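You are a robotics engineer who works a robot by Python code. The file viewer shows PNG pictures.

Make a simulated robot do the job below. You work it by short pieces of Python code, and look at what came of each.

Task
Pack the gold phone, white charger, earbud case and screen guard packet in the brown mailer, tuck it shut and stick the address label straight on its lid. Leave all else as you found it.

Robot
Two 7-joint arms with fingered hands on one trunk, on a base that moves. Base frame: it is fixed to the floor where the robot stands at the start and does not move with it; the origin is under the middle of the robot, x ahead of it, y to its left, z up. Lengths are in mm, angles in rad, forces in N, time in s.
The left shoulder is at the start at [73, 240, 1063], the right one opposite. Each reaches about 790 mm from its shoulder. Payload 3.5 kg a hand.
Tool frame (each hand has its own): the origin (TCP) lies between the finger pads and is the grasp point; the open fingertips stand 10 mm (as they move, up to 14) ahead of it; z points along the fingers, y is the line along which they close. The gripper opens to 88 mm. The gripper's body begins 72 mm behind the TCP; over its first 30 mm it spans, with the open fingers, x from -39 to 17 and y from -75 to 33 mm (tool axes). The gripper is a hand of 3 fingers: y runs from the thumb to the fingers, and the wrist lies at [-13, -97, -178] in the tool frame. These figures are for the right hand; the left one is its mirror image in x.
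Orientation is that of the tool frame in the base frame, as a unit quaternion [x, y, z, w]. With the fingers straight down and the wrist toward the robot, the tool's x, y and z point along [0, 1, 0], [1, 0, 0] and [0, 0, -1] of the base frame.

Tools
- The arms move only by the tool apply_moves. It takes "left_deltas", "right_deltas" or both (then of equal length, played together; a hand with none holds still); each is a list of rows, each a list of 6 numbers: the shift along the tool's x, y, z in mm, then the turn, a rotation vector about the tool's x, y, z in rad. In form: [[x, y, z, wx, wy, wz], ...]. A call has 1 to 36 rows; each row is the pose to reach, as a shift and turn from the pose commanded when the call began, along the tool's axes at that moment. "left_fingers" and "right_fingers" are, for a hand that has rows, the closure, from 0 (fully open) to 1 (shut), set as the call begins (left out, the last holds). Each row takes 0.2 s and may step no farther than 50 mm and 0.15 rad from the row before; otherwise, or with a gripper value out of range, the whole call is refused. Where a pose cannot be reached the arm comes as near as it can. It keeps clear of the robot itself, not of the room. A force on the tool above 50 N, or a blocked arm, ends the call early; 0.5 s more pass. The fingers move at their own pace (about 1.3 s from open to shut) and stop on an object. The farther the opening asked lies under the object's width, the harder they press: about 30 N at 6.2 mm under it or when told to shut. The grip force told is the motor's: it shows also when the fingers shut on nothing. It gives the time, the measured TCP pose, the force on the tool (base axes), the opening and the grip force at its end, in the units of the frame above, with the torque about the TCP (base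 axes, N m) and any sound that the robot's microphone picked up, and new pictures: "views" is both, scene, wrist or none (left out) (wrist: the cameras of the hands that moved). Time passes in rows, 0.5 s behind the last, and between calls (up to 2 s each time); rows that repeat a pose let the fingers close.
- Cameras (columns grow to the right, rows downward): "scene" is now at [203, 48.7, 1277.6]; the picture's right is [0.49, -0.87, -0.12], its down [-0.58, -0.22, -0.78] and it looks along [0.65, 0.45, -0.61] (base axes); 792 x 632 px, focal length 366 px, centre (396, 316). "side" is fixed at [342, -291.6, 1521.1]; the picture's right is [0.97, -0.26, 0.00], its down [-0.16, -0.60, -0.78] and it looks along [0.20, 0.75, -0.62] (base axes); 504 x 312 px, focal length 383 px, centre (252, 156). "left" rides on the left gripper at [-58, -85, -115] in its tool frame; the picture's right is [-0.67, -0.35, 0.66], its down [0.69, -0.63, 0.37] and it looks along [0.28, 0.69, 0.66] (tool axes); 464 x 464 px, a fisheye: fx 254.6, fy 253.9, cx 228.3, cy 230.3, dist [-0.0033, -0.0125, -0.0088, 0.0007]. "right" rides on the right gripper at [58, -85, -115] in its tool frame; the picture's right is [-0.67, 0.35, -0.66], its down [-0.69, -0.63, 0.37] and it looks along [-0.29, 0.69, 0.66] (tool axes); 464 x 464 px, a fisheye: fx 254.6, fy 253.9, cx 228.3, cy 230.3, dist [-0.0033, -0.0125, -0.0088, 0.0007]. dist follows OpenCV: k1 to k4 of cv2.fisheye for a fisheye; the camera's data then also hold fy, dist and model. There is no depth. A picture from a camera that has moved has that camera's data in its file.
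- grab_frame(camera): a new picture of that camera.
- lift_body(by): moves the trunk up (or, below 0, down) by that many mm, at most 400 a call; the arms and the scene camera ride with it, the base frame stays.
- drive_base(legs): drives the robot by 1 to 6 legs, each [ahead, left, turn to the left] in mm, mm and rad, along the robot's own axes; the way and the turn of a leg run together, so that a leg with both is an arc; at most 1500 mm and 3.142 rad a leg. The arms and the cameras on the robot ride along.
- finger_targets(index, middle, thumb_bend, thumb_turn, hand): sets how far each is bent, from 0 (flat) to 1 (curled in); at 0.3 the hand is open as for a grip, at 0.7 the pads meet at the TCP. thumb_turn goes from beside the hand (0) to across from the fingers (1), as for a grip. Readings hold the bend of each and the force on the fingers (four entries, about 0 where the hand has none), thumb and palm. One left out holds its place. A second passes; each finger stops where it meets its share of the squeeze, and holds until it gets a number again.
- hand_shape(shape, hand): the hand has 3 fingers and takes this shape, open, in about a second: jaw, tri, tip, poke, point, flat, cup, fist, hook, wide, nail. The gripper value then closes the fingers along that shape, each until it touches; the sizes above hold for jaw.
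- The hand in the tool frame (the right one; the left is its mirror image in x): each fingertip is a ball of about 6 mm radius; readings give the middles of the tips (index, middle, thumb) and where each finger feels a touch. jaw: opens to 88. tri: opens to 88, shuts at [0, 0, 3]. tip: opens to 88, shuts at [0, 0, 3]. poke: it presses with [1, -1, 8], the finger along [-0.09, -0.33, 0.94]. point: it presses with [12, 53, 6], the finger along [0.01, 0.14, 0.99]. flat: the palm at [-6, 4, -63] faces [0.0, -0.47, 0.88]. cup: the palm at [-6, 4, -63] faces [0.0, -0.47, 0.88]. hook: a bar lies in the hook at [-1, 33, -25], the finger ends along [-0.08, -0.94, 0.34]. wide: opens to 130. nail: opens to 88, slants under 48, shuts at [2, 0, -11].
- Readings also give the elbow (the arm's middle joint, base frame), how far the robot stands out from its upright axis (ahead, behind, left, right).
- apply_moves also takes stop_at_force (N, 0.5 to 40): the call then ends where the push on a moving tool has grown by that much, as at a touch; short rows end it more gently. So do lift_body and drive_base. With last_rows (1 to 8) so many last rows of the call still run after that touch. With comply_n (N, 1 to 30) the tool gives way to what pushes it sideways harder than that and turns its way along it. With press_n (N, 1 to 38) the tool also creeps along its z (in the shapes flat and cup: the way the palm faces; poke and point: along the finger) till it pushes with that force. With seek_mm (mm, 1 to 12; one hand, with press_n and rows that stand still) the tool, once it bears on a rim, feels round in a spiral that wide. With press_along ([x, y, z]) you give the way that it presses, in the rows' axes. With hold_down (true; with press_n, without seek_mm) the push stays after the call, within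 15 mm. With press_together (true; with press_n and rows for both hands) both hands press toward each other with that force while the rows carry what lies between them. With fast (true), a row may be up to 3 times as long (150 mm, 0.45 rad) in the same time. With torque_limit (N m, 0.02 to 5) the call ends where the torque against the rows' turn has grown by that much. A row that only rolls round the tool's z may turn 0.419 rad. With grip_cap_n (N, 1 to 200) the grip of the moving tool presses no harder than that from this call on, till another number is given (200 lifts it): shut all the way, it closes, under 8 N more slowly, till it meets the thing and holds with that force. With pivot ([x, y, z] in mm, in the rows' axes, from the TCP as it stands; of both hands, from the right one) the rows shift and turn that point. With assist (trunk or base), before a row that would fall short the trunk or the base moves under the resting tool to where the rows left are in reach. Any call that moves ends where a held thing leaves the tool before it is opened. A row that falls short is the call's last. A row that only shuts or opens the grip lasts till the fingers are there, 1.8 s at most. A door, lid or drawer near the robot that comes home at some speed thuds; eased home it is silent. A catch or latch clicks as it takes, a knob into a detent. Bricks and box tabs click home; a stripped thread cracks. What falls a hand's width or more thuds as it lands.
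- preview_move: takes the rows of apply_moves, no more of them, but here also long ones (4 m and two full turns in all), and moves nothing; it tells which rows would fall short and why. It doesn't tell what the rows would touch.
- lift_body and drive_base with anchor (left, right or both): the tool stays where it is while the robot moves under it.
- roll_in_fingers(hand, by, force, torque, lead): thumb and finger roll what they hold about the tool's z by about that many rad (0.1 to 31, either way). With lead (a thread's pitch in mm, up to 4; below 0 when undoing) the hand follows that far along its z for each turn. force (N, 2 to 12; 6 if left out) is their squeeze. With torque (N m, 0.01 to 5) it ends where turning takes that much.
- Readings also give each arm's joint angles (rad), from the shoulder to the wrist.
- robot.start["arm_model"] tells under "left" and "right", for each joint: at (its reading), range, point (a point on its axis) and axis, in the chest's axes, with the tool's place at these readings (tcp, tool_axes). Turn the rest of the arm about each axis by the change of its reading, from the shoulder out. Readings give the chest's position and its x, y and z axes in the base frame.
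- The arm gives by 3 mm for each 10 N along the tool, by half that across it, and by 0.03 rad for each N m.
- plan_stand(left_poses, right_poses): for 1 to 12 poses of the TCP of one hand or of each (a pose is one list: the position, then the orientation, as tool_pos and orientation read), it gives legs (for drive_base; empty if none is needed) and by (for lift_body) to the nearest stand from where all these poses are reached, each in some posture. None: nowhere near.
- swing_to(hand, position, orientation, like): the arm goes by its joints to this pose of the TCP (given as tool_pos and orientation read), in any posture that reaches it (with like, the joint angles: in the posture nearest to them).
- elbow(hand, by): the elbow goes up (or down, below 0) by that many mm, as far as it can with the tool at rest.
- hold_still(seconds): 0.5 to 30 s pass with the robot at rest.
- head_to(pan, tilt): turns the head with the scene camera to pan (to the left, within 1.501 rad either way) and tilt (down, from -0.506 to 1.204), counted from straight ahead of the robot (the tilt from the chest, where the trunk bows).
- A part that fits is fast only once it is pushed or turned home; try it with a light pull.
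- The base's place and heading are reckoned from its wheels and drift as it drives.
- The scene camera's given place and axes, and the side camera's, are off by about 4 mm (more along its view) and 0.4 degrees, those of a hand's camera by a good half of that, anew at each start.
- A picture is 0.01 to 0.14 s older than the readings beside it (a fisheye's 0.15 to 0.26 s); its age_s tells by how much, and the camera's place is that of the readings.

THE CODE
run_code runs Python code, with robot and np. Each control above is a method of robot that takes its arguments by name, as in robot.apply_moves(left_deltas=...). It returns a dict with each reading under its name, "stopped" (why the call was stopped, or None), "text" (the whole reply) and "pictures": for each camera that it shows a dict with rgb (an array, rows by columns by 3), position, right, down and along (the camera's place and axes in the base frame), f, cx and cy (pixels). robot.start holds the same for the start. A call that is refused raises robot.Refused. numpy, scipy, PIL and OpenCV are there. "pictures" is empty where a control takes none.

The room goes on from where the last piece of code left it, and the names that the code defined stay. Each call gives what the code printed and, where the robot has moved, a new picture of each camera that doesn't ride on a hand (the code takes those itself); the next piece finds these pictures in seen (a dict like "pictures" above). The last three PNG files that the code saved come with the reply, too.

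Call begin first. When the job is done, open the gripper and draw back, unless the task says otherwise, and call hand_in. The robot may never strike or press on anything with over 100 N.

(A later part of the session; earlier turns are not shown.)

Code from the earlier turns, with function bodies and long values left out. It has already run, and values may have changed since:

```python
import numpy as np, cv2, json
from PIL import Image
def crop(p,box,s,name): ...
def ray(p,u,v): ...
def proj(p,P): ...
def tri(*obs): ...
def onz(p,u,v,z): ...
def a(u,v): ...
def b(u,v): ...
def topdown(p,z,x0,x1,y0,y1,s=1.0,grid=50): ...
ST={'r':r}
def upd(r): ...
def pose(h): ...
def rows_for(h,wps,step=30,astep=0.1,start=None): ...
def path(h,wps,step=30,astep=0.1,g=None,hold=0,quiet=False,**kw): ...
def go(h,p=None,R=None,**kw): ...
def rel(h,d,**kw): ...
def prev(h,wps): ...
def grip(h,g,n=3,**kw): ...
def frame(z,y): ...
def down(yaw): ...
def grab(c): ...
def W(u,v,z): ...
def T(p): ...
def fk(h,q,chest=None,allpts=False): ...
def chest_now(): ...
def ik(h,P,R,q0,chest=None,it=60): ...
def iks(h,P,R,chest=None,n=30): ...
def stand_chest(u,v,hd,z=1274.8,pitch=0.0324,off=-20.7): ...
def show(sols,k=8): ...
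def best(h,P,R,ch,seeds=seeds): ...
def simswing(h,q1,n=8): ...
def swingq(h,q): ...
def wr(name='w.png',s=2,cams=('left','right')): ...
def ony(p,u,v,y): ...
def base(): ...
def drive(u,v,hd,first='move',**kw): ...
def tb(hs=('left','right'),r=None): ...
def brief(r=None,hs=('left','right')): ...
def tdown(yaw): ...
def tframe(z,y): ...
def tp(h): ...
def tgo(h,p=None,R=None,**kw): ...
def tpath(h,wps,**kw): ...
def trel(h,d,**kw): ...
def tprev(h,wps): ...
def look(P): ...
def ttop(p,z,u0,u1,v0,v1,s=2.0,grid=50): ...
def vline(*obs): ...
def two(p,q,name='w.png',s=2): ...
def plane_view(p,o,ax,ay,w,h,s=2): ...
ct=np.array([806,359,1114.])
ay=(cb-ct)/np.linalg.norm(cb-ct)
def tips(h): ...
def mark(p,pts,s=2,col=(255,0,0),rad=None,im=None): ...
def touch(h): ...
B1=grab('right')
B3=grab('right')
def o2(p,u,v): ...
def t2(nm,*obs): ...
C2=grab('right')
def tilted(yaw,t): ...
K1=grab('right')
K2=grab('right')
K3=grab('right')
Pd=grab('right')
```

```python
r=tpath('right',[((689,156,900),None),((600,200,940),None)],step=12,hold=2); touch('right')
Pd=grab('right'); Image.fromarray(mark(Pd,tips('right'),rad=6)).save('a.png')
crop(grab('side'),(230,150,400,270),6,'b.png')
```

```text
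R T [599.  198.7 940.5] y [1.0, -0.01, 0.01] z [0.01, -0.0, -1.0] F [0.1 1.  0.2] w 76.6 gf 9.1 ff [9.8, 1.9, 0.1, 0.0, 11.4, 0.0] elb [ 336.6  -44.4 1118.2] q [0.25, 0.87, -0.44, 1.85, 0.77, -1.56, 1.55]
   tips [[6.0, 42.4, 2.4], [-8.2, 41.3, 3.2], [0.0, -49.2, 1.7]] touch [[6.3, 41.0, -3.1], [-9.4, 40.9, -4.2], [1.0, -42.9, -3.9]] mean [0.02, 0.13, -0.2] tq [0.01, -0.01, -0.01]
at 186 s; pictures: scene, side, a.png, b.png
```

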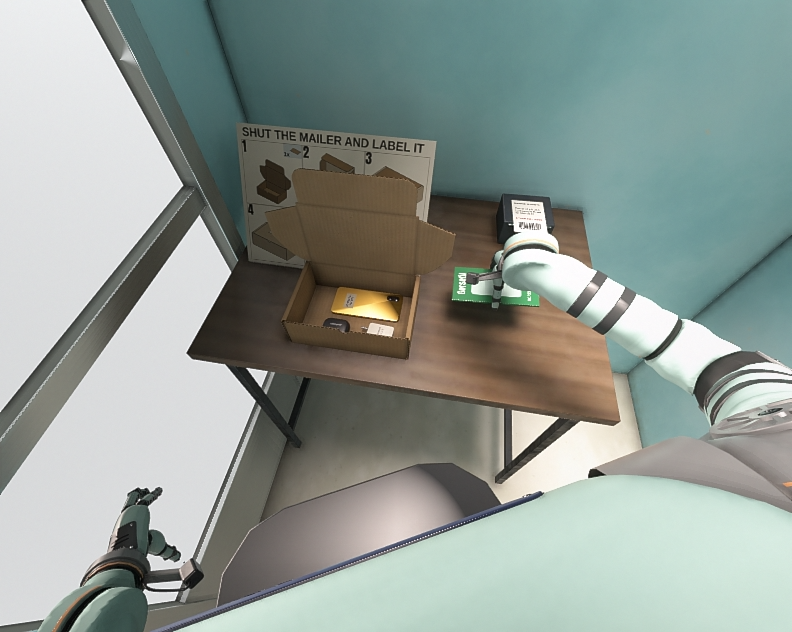

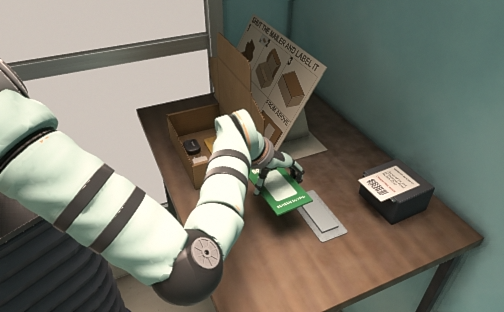

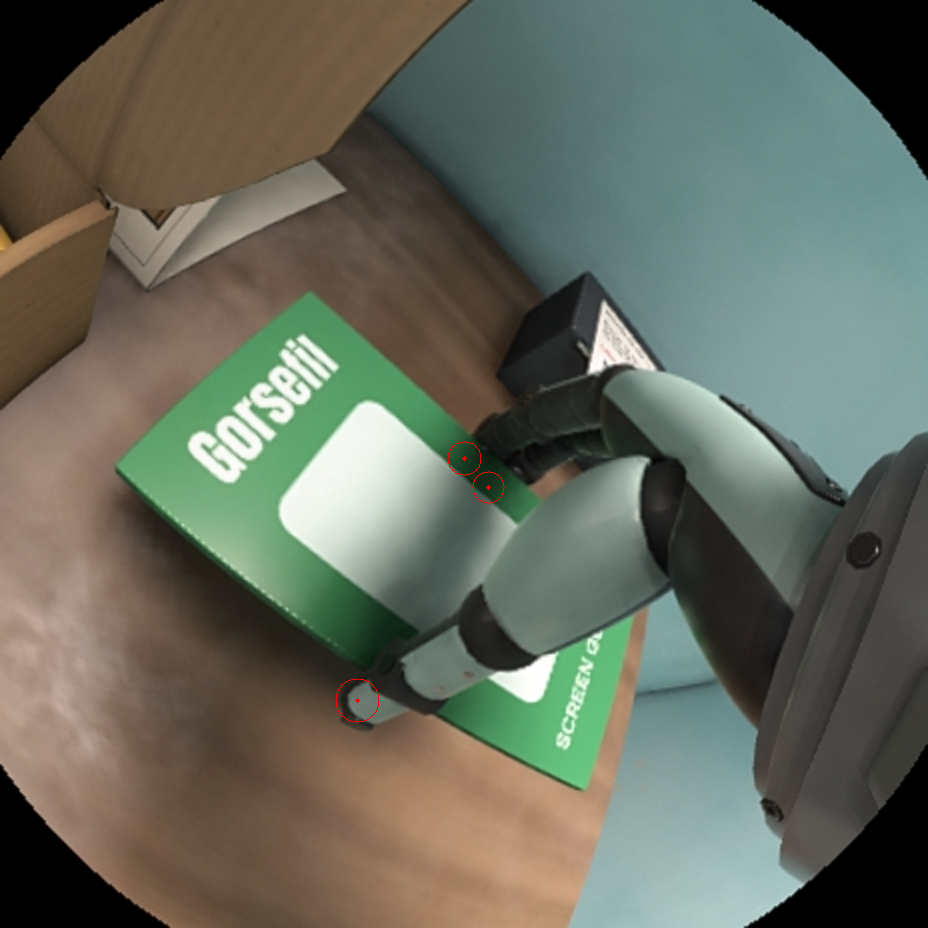

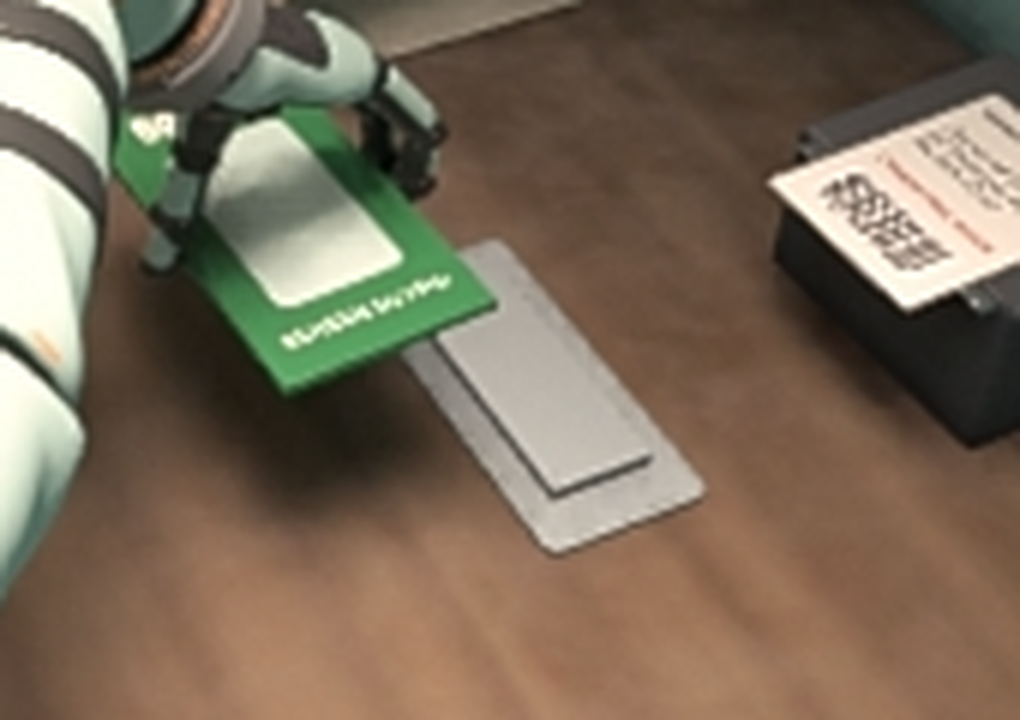

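```python
Image.fromarray(ttop(seen['scene'],875,420,660,320,620,4,25)).save('b.png')
r=tpath('right',[((520,220,970),tilted(0,0)),((505,330,972),None),((515,460,972),None),((534,475,965),None)],step=18)
assert not r['stopped']; touch('right')
r=tpath('right',[((537,476,925),tilted(0,-0.08)),((537,476,895),tilted(0,-0.14))],step=8,astep=0.05,stop_at_force=3); touch('right')
Pd=grab('right'); Image.fromarray(mark(Pd,tips('right'),rad=6)).save('a.png')
```

```text
R T [534.7 473.6 965.1] y [1.0, -0.0, -0.0] z [-0.0, -0.0, -1.0] F [-0.6 -0.1 -0.2] w 74.8 gf 8.6 ff [9.7, 1.0, 0.1, 0.1, 10.2, 0.0] elb [ 364.3  190.5 1096.7] q [0.72, 0.22, -0.72, 1.48, 0.7, -2.03, 1.94]
   tips [[6.0, 42.4, 2.4], [-8.6, 40.4, 3.3], [0.0, -49.2, 1.7]] touch [[6.3, 41.1, -4.5], [-9.0, 40.5, -7.3], [0.8, -42.8, -1.9]] mean None tq [-0.01, 0.01, -0.01]
R T [536.9 476.6 893.5] y [0.99, -0.0, -0.14] z [-0.14, 0.0, -0.99] F [ 0.   0.3 -1.1] w 77.0 gf 8.8 ff [10.0, 0.5, 0.0, 0.0, 9.8, 0.1] elb [ 364.5  193.9 1101.2] q [0.73, 0.2, -0.76, 1.23, 0.69, -1.75, 1.83]
   tips [[4.3, 41.7, 2.2], [-9.0, 40.7, 2.9], [-0.7, -49.5, 1.2]] touch [[6.5, 39.5, -4.0], [-9.4, 40.4, -7.4], [-1.0, -44.3, -1.7]] mean None tq [0.02, 0.0, 0.03]
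at 194 s; pictures: scene, side, b.png, a.png
```

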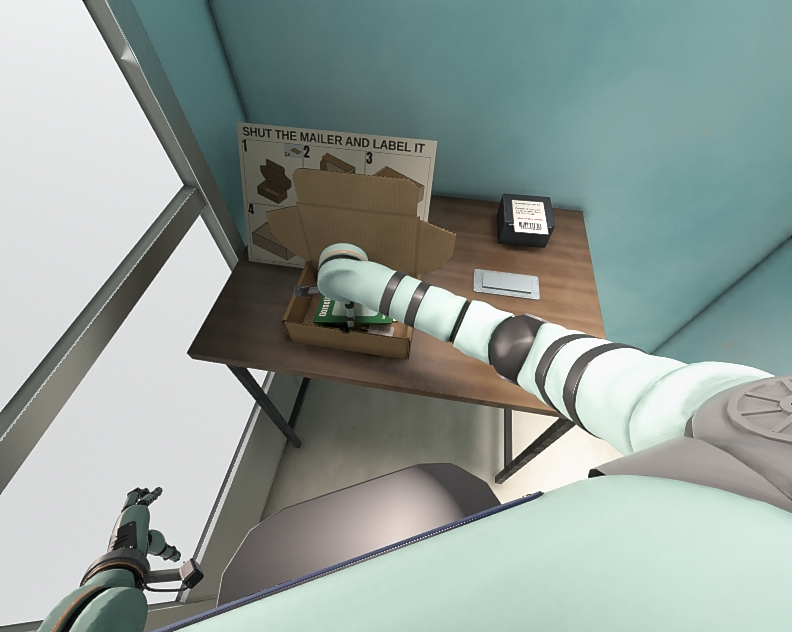

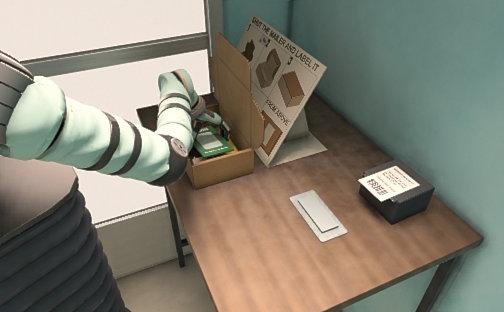

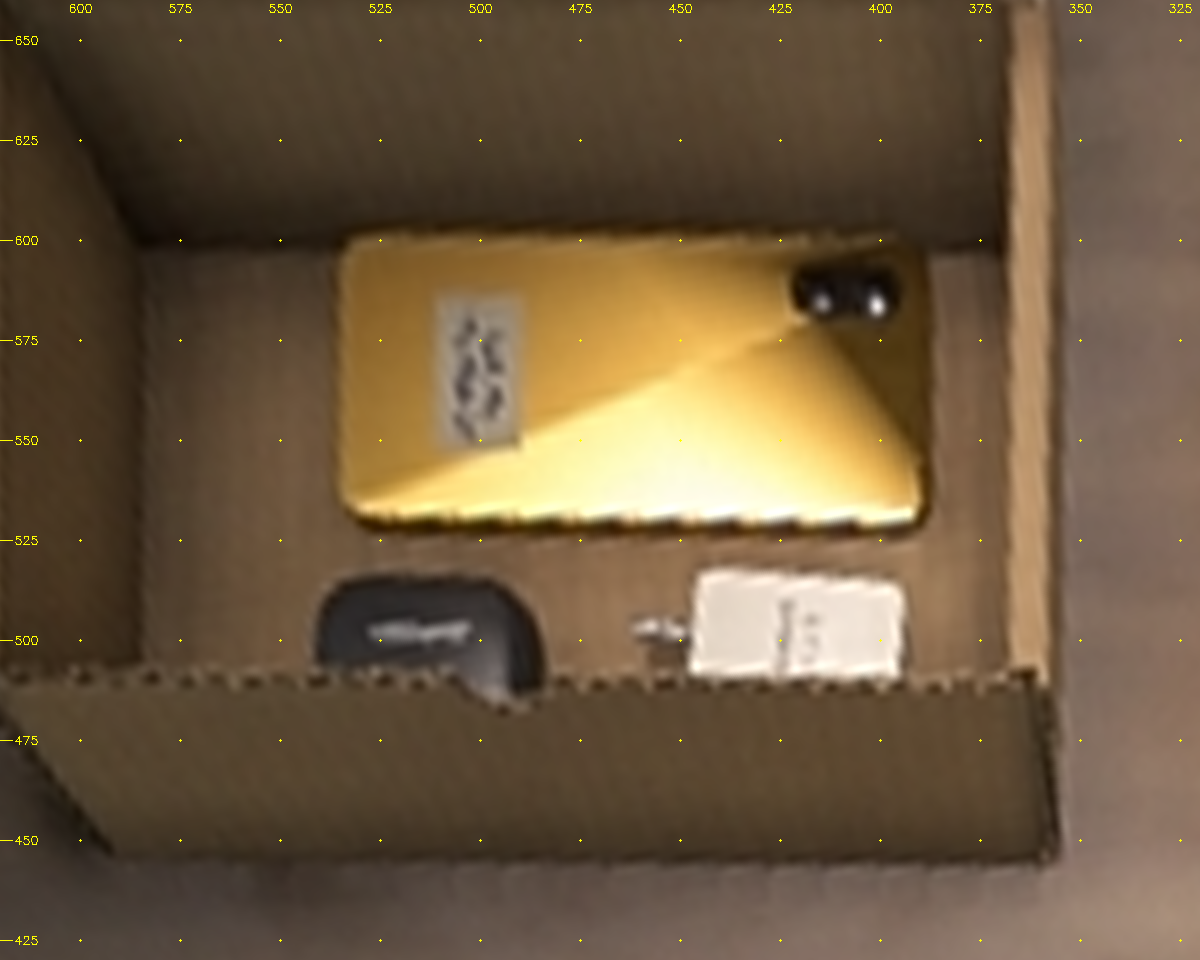

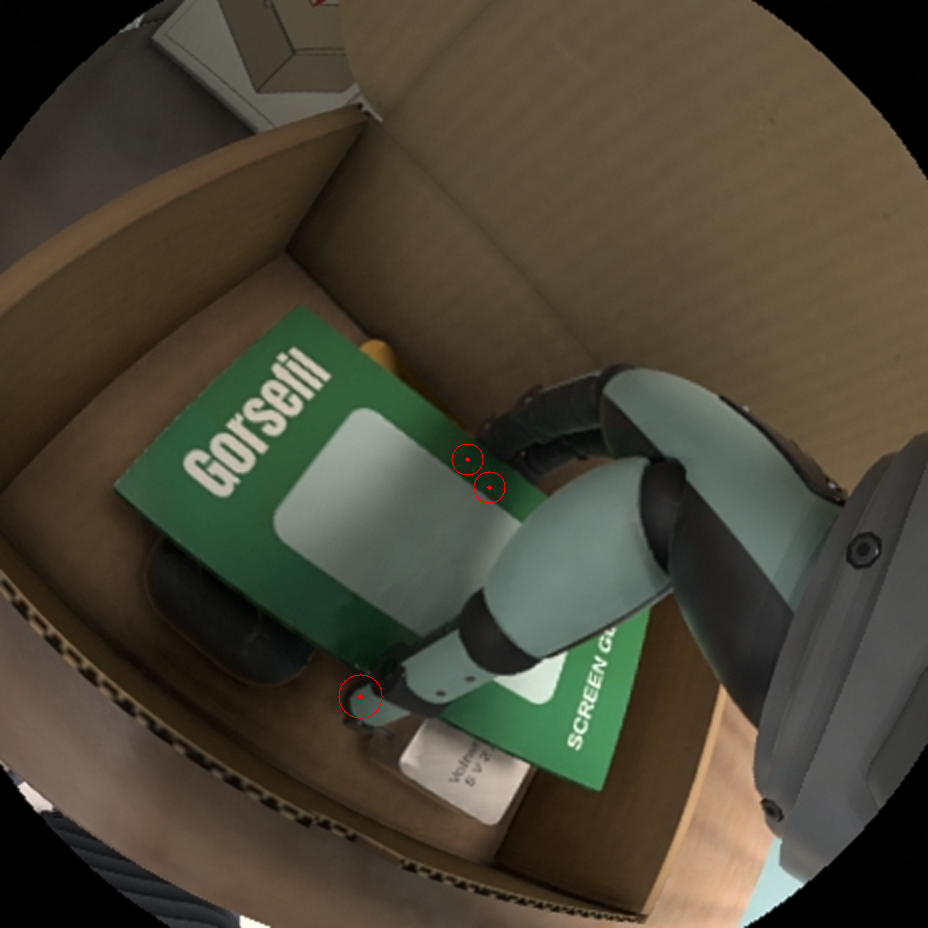

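```python
r=tpath('right',[((538,476,870),None)],step=1.5,stop_at_force=1.5); touch('right')
r=trel('right',(0,0,1.5),step=2)
r=grip('right',0.24,n=4); touch('right')
Pd=grab('right')
r=tpath('right',[((536,476,905),None),((525,474,970),tilted(0,-0.03))],step=8,astep=0.05,hold=1)
Pe=grab('right'); two(Pd,Pe)
```

```text
R T [537.4 477.3 877. ] y [0.99, -0.0, -0.14] z [-0.14, 0.0, -0.99] F [ 0.4 -0.1  1.2] w 71.4 gf 8.9 ff [10.0, 1.6, 0.1, 0.1, 10.4, 0.0] elb [ 363.   195.4 1098.5] q [0.74, 0.2, -0.8, 1.17, 0.67, -1.67, 1.82]
  stopped: stopped in row 14 (right hand): the force on the tool changed by as much as was asked; the commanded pose now lies on the row's line, as far along as the tool got ["stopped in row 14 (right hand): the force on the tool changed by as much as was asked; the commanded pose now lies on the row's line, as far along as the tool got"]
   tips [[4.3, 41.7, 2.2], [-9.1, 39.9, 2.6], [-0.5, -49.2, 2.1]] touch [[5.4, 39.9, -4.8], [-8.1, 39.5, -0.4], [0.1, -44.9, -3.2]] mean None tq [-0.01, -0.03, -0.01]
R T [537.  475.5 878. ] y [0.99, -0.0, -0.14] z [-0.14, 0.0, -0.99] F [ 1.1 -0.1 -0.7] w 71.4 gf 9.7 ff [10.0, 0.8, 0.1, 0.0, 10.4, 0.1] elb [ 363.1  198.5 1099.1] q [0.74, 0.2, -0.8, 1.18, 0.67, -1.68, 1.82]
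R T [537.2 475.3 878.1] y [0.99, -0.0, -0.14] z [-0.14, 0.0, -0.99] F [ 0.2 -0.4  0.5] w 95.7 gf 0.0 ff [0.0, 0.0, 0.0, 0.0, 0.0, 0.0] elb [ 363.1  198.5 1099.1] q [0.74, 0.2, -0.8, 1.18, 0.67, -1.68, 1.82]
   tips [[5.7, 50.3, 1.2], [-8.7, 55.2, 0.3], [-0.2, -54.6, -2.5]] touch None mean [-0.18, 0.15, 0.01] tq [-0.04, -0.03, 0.02]
R T [524.3 475.2 970. ] y [1.0, 0.0, -0.03] z [-0.03, -0.0, -1.0] F [0.2 0.7 0.4] w 95.7 gf 0.0 ff [0.1, 0.0, 0.0, 0.0, 0.0, 0.0] elb [ 362.1  193.1 1095.9] q [0.7, 0.2, -0.69, 1.51, 0.73, -2.09, 1.95]
at 204 s; pictures: scene, side, w.png
```

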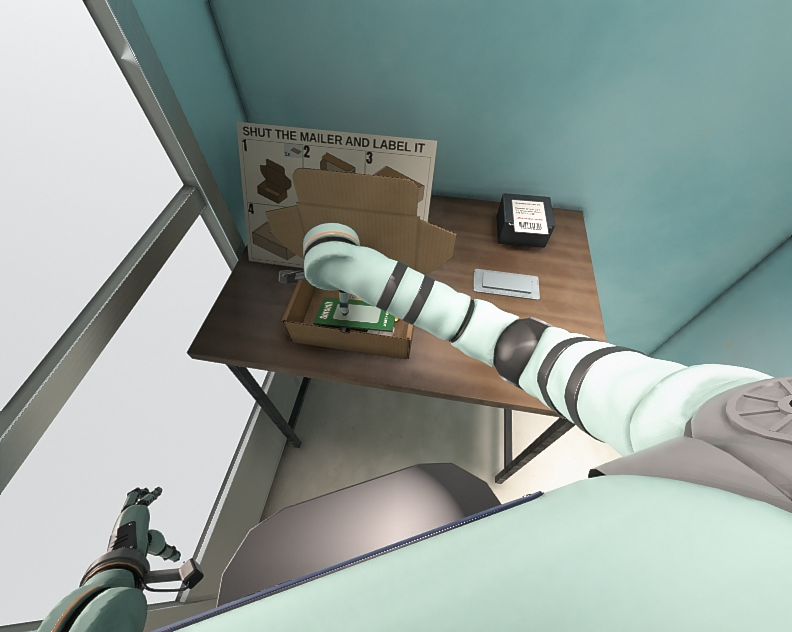

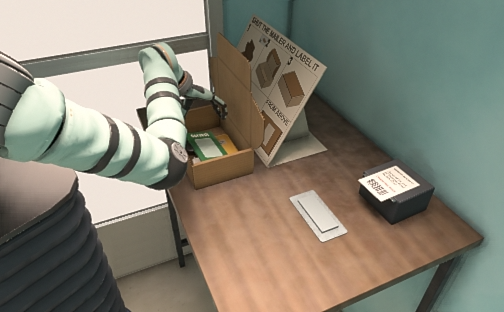

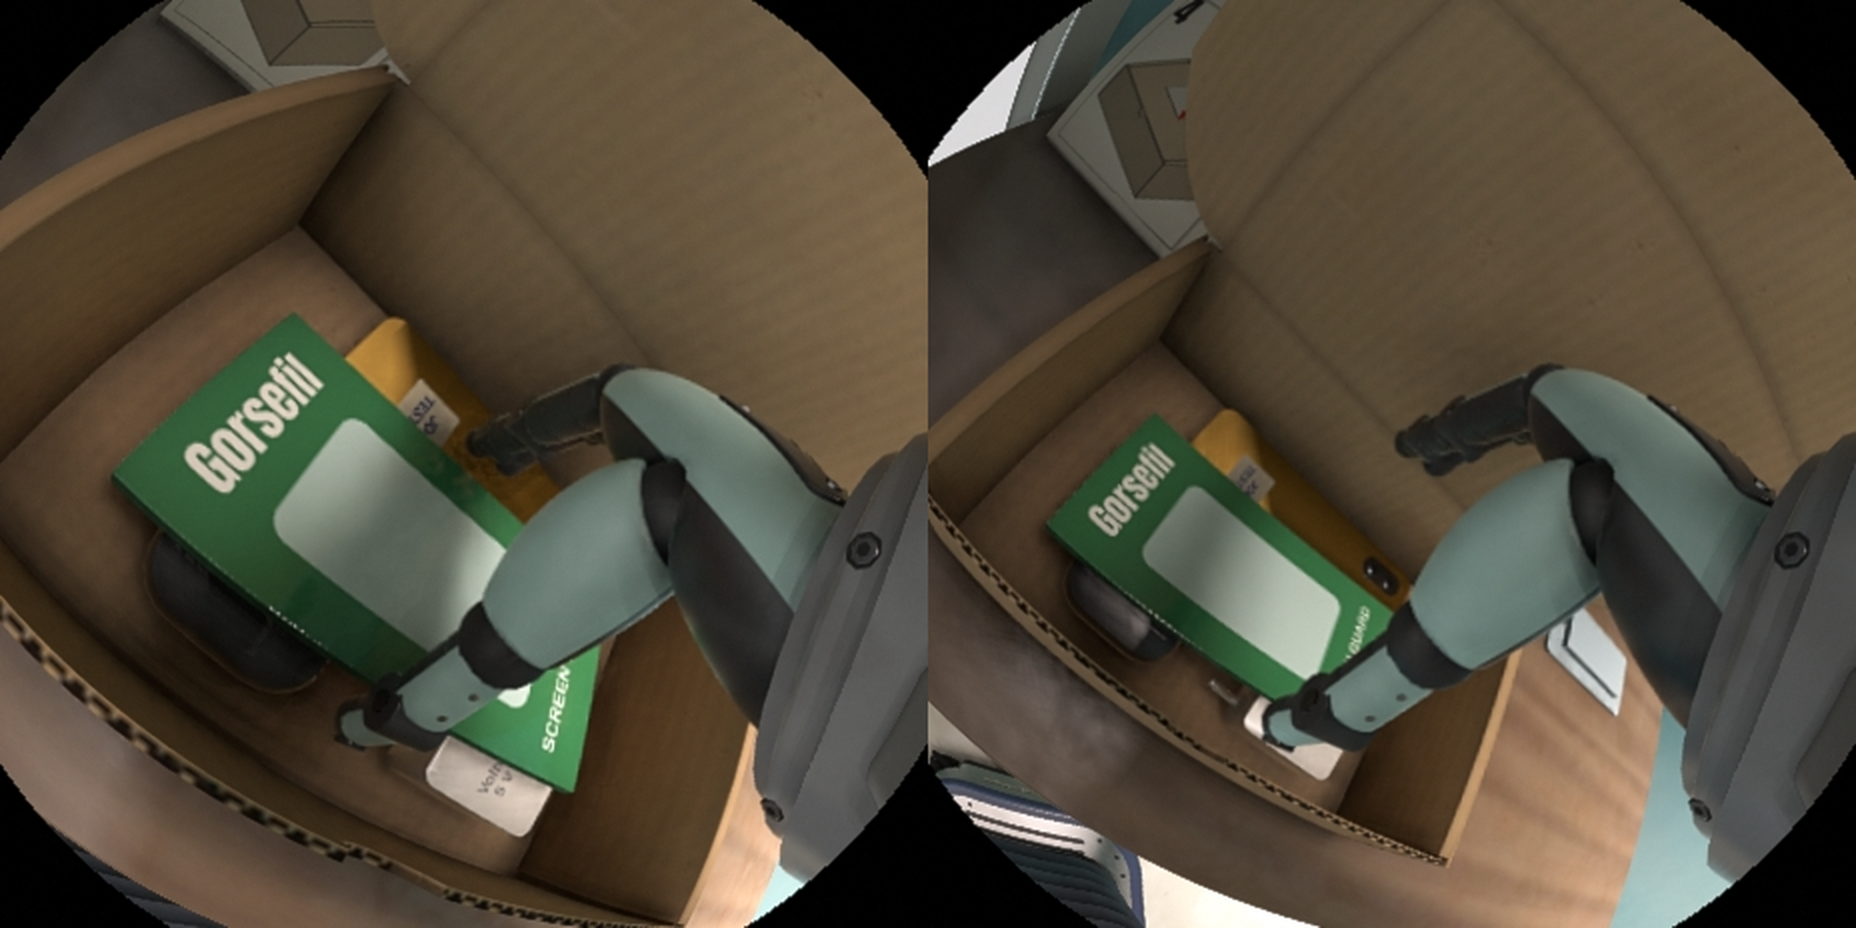

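```python
r=upd(robot.hand_shape(shape='jaw',hand='right'))
tprev('right',[((490,470,1030),tilted(0.3,0.6)),((470,330,1030),tilted(0.7,0.6))])
tgo('right',(490,470,1030),tilted(0.3,0.6),hold=2); M1=grab('right')
tgo('right',(490,300,1030),tilted(0.9,0.6),hold=2); M2=grab('right')
two(M1,M2)
```

```text
every row is in reach
right fingertips at the last pose, as now bent (base frame): [[433.0, 435.0, 1053.0], [446.0, 428.0, 1055.0], [385.0, 371.0, 1000.0]]
R T [ 489.2  467.9 1030.1] y [0.79, 0.24, 0.57] z [0.54, 0.17, -0.82] F [ 1.  -0.2  0.1] w 87.0 gf 0.0 ff [0.0, 0.1, 0.0, 0.0, 0.0, 0.0] elb [ 378.2  120.4 1098. ] q [0.66, 0.45, -1.11, 1.94, 0.16, -1.93, 2.03]
R T [ 491.5  300.8 1029.3] y [0.52, 0.64, 0.56] z [0.35, 0.45, -0.83] F [ 0.2 -0.1 -0.1] w 86.9 gf 0.1 ff [0.0, 0.0, 0.0, 0.0, 0.0, 0.1] elb [ 376.9  -96.8 1264.9] q [0.61, 1.4, -1.31, 2.28, -0.46, -0.78, 2.12]
at 209 s; pictures: scene, side, w.png
```

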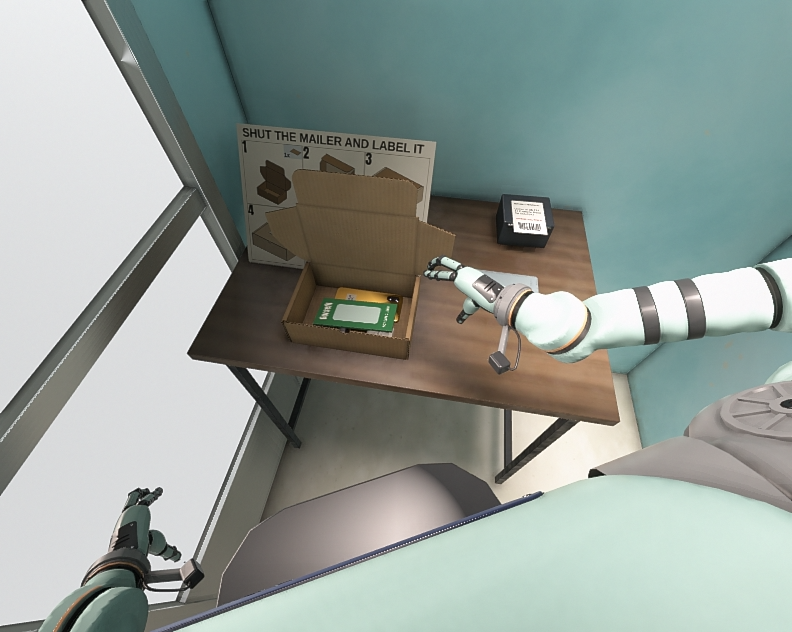

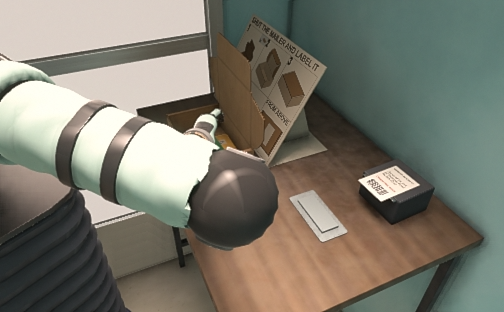

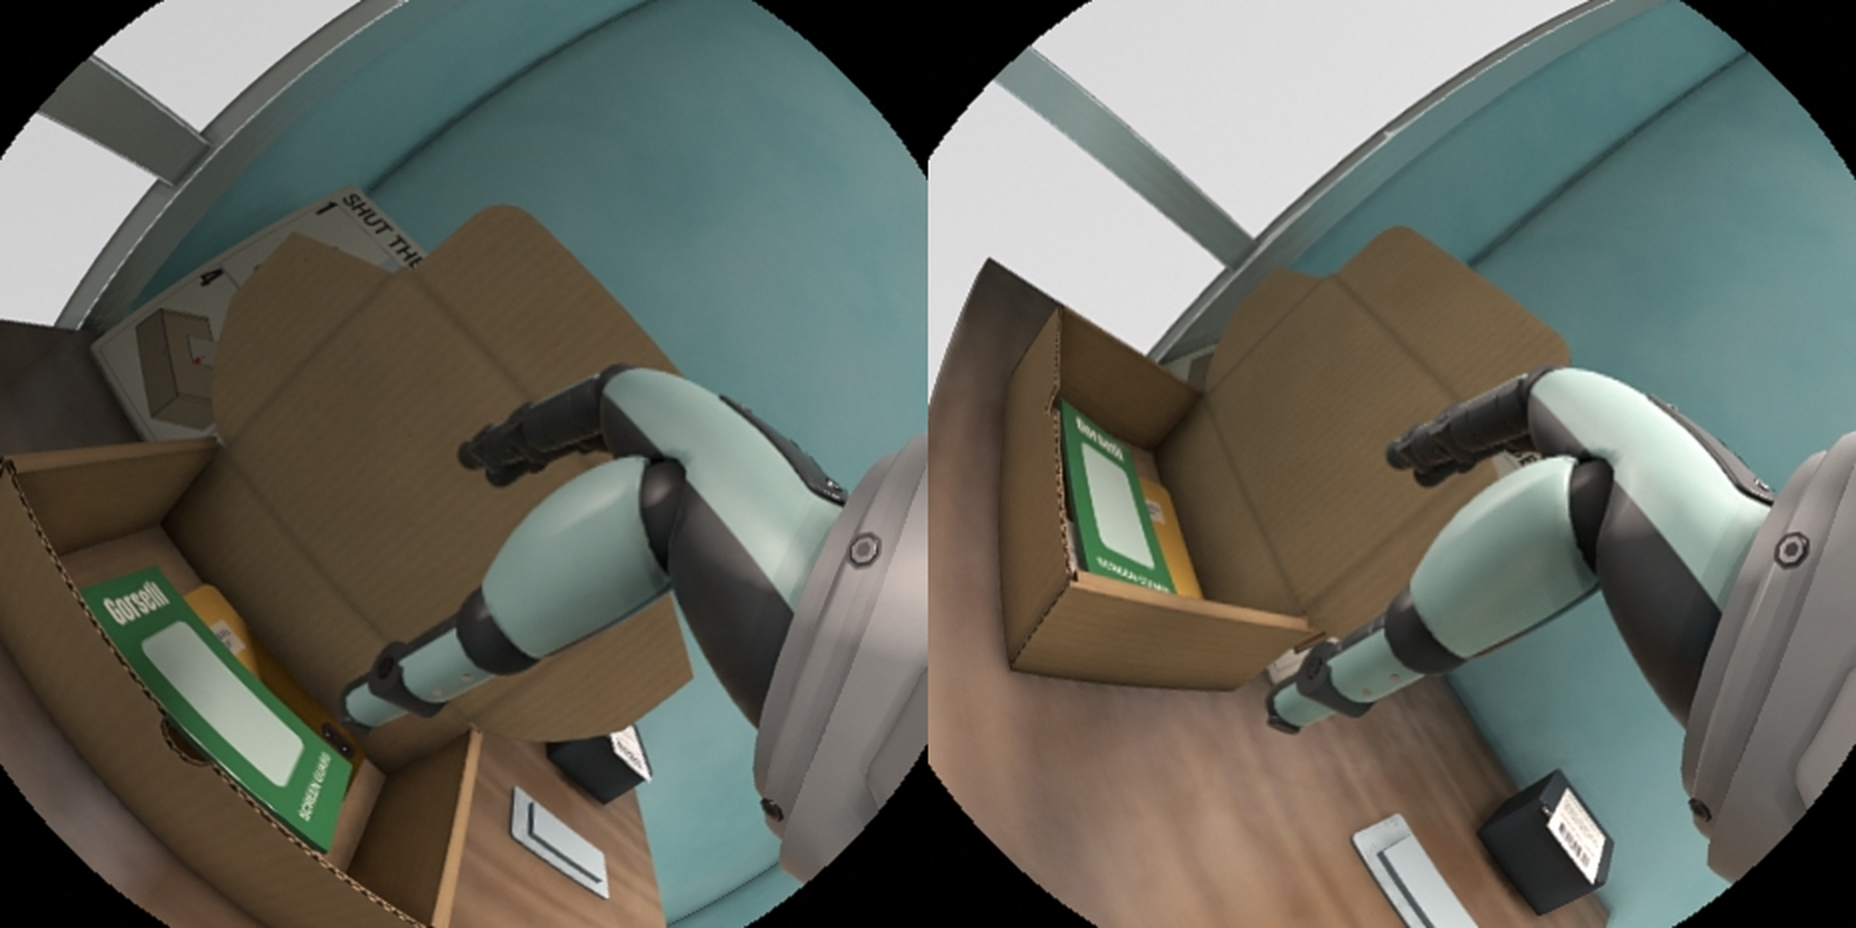

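```python
t2('L dust tip',(M1,294,232),(M2,1274,269),(B3,1332,15))
t2('R dust tip',(M1,693,678),(B1,610,207),(C2,630,167))
t2('L lid top',(M1,411,265),(M2,1335,276),(B3,1508,69))
t2('FL top',(M1,4,459),(M2,1059,308))
t2('FR top',(M2,1074,580),(C2,80,441),(Pe,1447,864))
t2('FR bot',(M2,1011,669),(C2,77,512))
t2('tuck top',(M1,500,205),(M2,1400,227),(B3,1630,7))
Image.fromarray(np.hstack([plane_view(q,[612,700,1190],[0,-1,0],[0,0,-1],450,350,2) for q in (M1,M2)])).save('a.png')
```

```text
L dust tip [ 615.1  655.  1052.5] 2.3
R dust tip [ 609.9  294.7 1055.3] 0.7
L lid top [ 621.1  587.2 1086.9] 1.7
FL top [462.3 604.8 923.6] 0.2
FR top [454.4 351.4 933.4] 1.8
FR bot [455.7 351.6 854.4] 1.3
tuck top [ 624.1  581.  1150.7] 4.1
at 209 s; pictures: a.png
```

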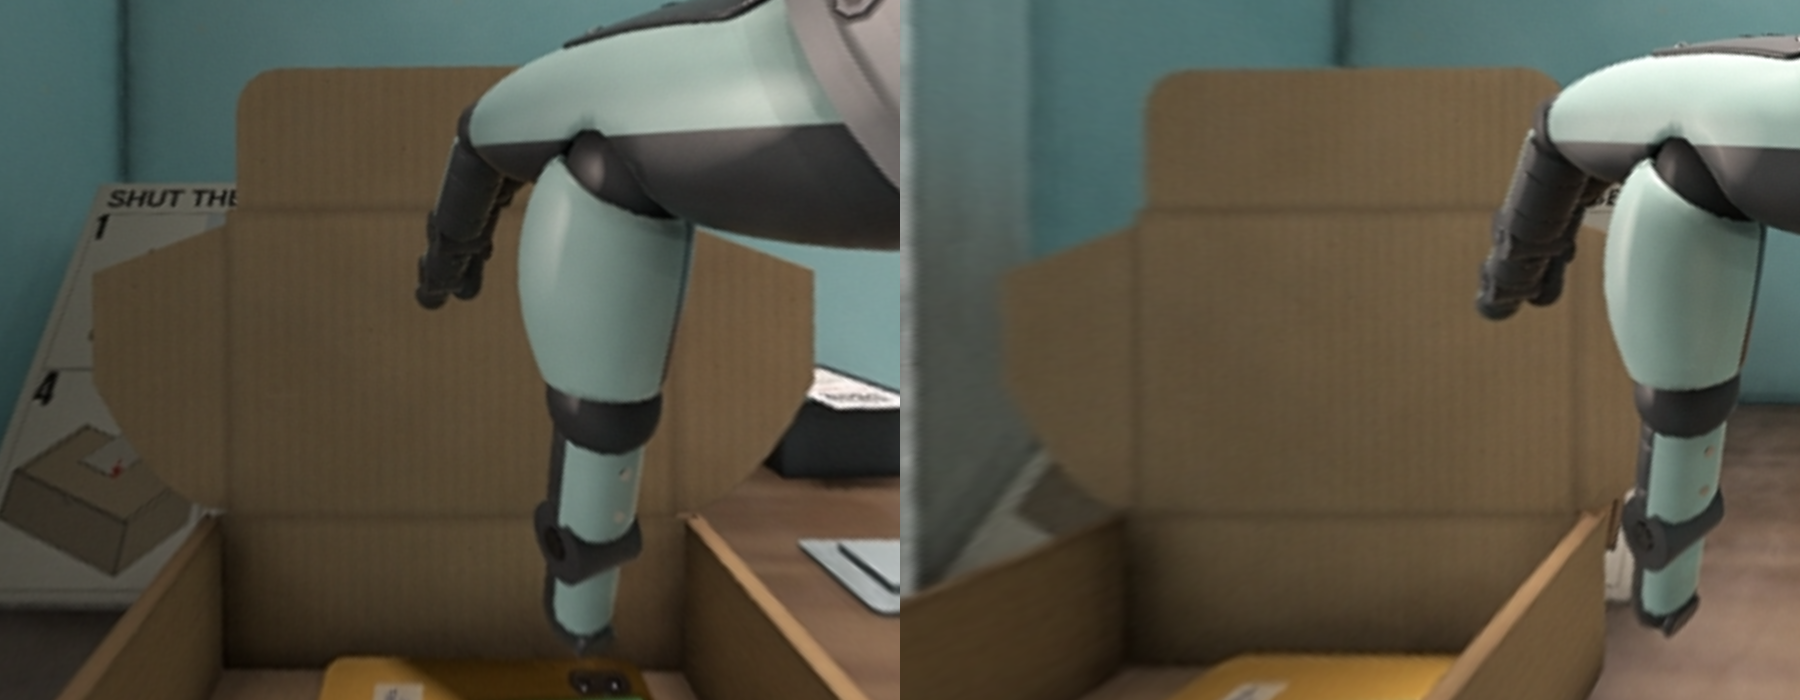

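```python
RF=tilted(1.5,0.8)
tprev('right',[((520,230,1035),tilted(1.3,0.7)),((640,250,1030),RF),((638,310,1030),None),((582,315,1030),None),((558,352,1030),None),((570,398,1030),tilted(1.3,0.8))])
tpath('right',[((520,230,1035),tilted(1.3,0.7)),((640,250,1030),RF)],g=1.0,grip_cap_n=10)
tgo('right',(638,310,1030),RF,step=12,hold=1); touch('right')
Pd=grab('right'); Image.fromarray(mark(Pd,tips('right'),rad=6)).save('a.png')
```

```text
every row is in reach
right fingertips at the last pose, as now bent (base frame): [[498.0, 520.0, 1061.0], [511.0, 522.0, 1064.0], [495.0, 452.0, 994.0]]
R T [ 640.4  251.  1032. ] y [0.04, 0.69, 0.72] z [0.05, 0.72, -0.69] F [-0.9  0.1 -0.1] w 43.5 gf 0.0 ff [0.0, 0.1, 0.1, 0.0, 0.1, 0.0] elb [ 369.8  -31.  1143.8] q [0.4, 0.88, -0.3, 1.12, -1.05, 1.29, 1.12]
R T [ 638.   311.7 1029. ] y [0.05, 0.7, 0.71] z [0.05, 0.71, -0.7] F [-0.1 -0.4  0.7] w 17.9 gf 0.0 ff [0.0, 0.0, 0.0, 0.0, 0.0, 0.1] elb [ 377.3   -3.6 1132.7] q [0.47, 0.8, -0.35, 1.15, -1.08, 1.15, 1.23]
   tips [[5.3, 44.8, 3.2], [-8.9, 2.3, 3.0], [0.6, -4.1, 1.2]] touch None mean None tq [-0.05, 0.04, 0.02]
at 214 s; pictures: scene, side, a.png
```

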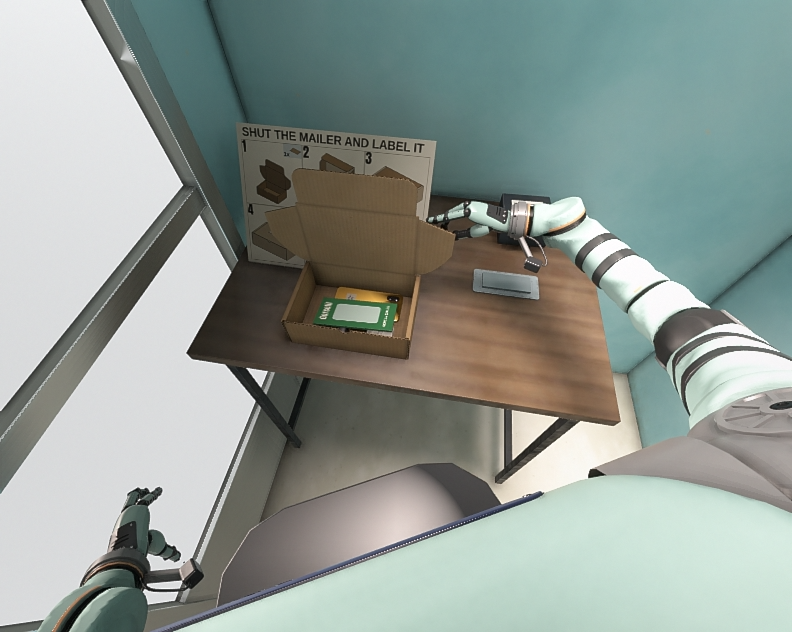

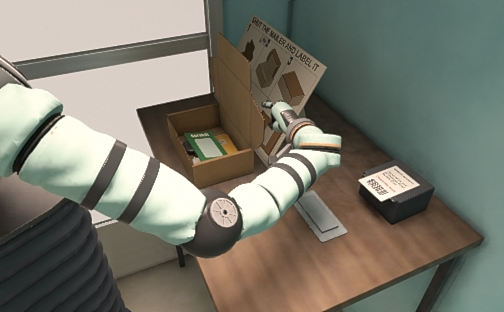

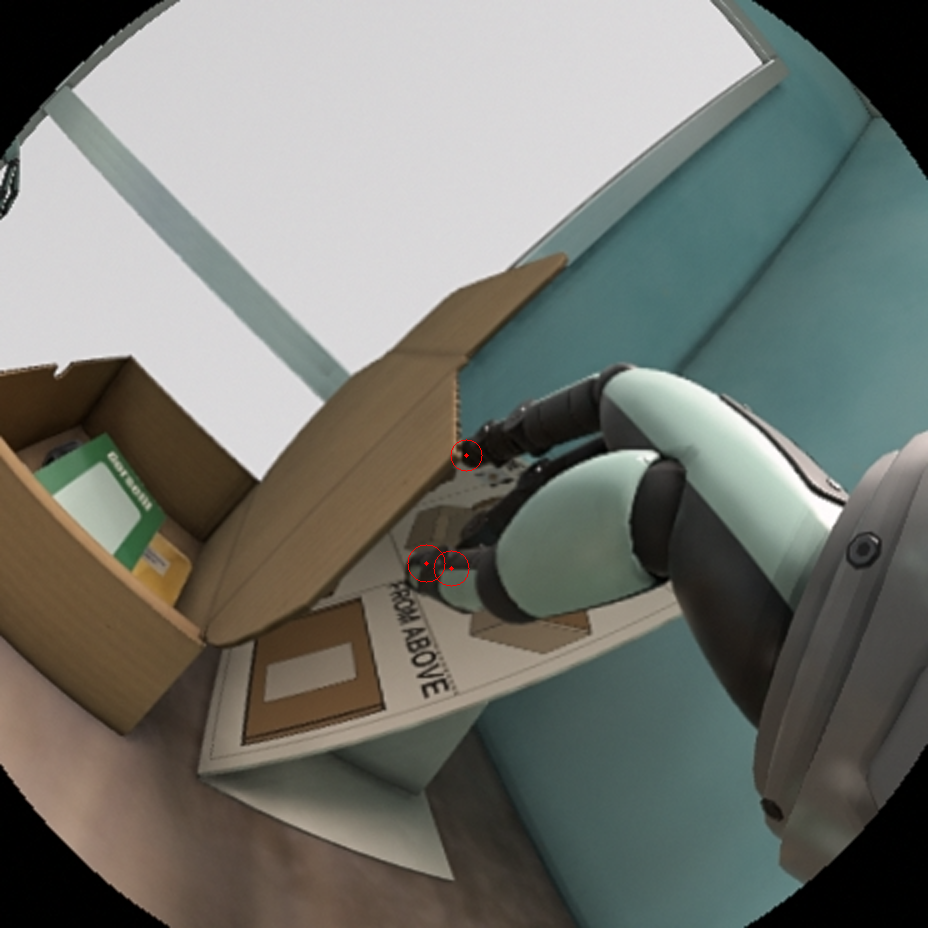

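```python
print(ST['r']['right_bend'])
CARD=Pd
Image.fromarray(plane_view(Pd,ct+[5,170,0]+ay*140,[0,-1,0],ay,185,170,5)).save('b.png')
tgo('right',(638,255,1030),RF,step=15,g=0.0,hold=4); touch('right')
r=grip('right',1.0,n=8); touch('right'); print(r['right_bend'])
```

```text
[0.34, 0.71, 0.75, 1.0]
R T [ 639.3  254.  1029.1] y [0.05, 0.69, 0.72] z [0.05, 0.72, -0.7] F [-0.9 -0.1 -0.3] w 81.2 gf 0.0 ff [0.0, 0.0, 0.0, 0.0, 0.0, 0.0] elb [ 369.1  -29.2 1139.2] q [0.39, 0.87, -0.28, 1.13, -1.07, 1.28, 1.14]
   tips [[5.1, 50.2, 2.1], [-8.8, 50.4, 2.4], [0.1, -50.2, 0.6]] touch None mean [-0.24, -0.17, 0.01] tq [-0.04, 0.0, -0.02]
R T [ 639.3  254.  1029.1] y [0.05, 0.69, 0.72] z [0.05, 0.72, -0.7] F [-0.1  0.  -0.1] w 0.2 gf 10.5 ff [0.0, 0.0, 0.0, 0.0, 0.0, 0.0] elb [ 369.1  -29.2 1139.2] q [0.39, 0.87, -0.28, 1.13, -1.07, 1.28, 1.14]
   tips [[5.5, 2.4, 2.6], [-9.6, 2.0, 2.1], [-1.2, -1.8, 2.5]] touch None mean [-0.11, -0.03, 0.01] tq [0.02, 0.02, -0.05]
[0.71, 0.72, 0.7, 1.0]
at 222 s; pictures: scene, side, b.png
```

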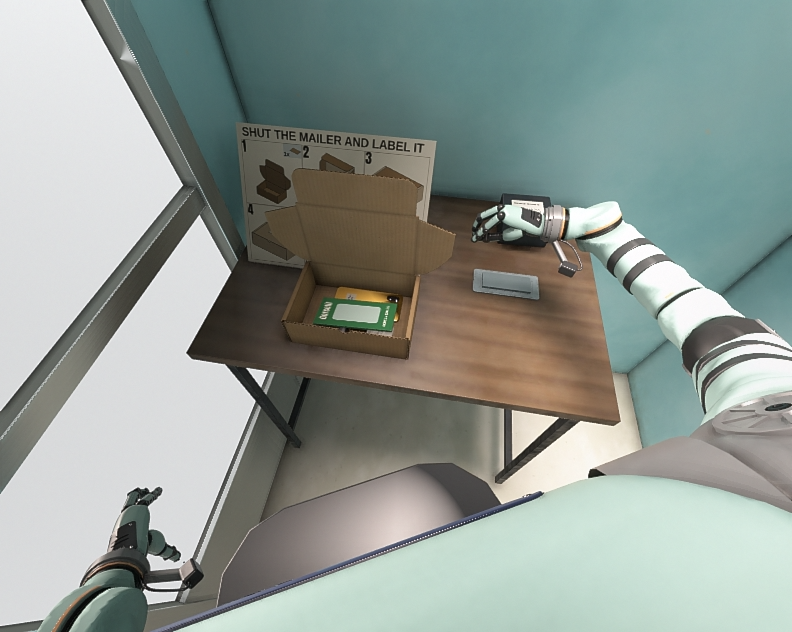

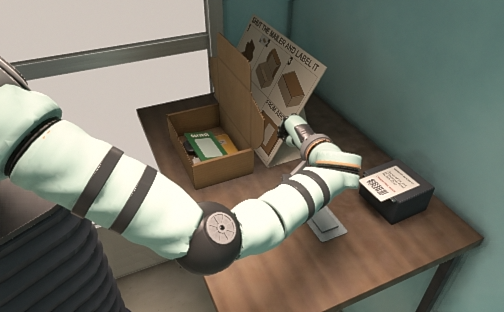

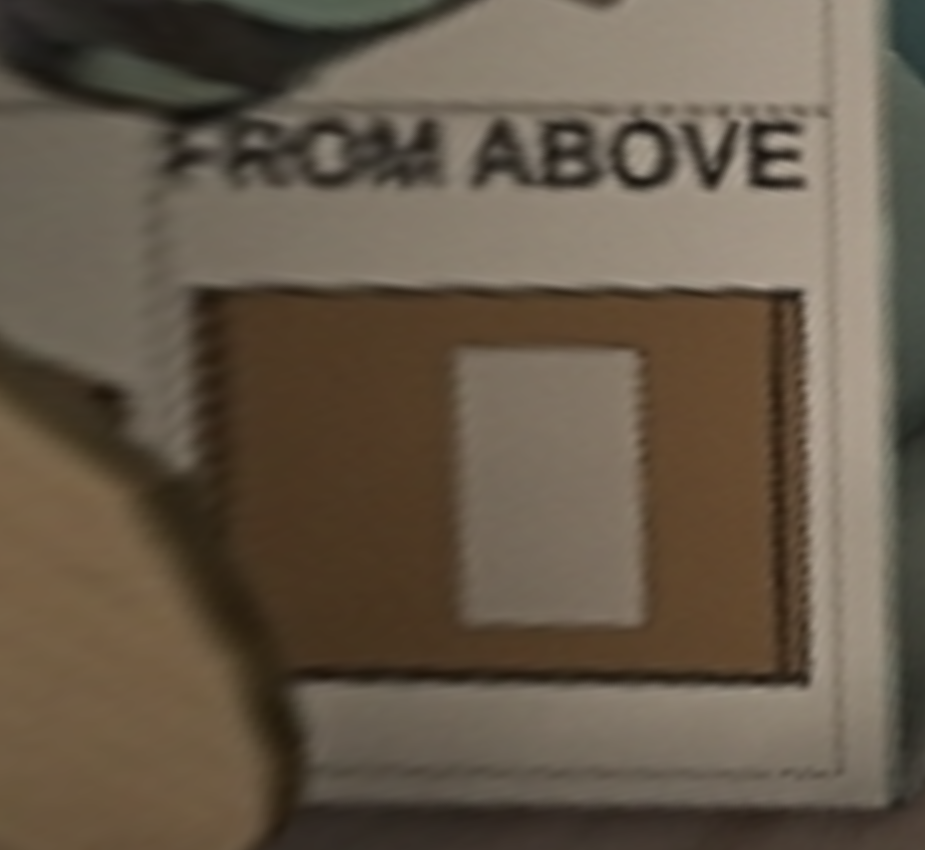

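```python
tgo('right',(638,310,1030),RF,step=15)
r=tpath('right',[((615,308,1030),None),((585,315,1030),None)],step=6,hold=3); touch('right')
Pd=grab('right'); Image.fromarray(mark(Pd,tips('right'),rad=6)).save('a.png')
```

```text
R T [ 636.3  310.1 1030.1] y [0.05, 0.69, 0.72] z [0.05, 0.72, -0.69] F [-0.3  0.6  1. ] w 0.2 gf 10.4 ff [0.1, 0.1, 0.0, 0.0, 0.1, 0.0] elb [ 376.4   -4.  1131.1] q [0.45, 0.8, -0.33, 1.17, -1.09, 1.15, 1.23]
R T [ 585.4  314.5 1030.2] y [0.04, 0.7, 0.72] z [0.05, 0.71, -0.7] F [ 1.4  0.8 -0.7] w 0.2 gf 10.3 ff [0.1, 0.0, 0.1, 0.0, 0.0, 0.0] elb [ 343.9  -36.9 1122.2] q [0.3, 0.84, -0.31, 1.45, -1.09, 1.0, 1.35]
   tips [[5.8, 1.8, 2.9], [-9.6, 2.0, 2.1], [-1.2, -1.8, 2.5]] touch None mean [0.89, -0.28, 0.3] tq [0.0, 0.01, 0.01]
at 226 s; pictures: scene, side, a.png
```

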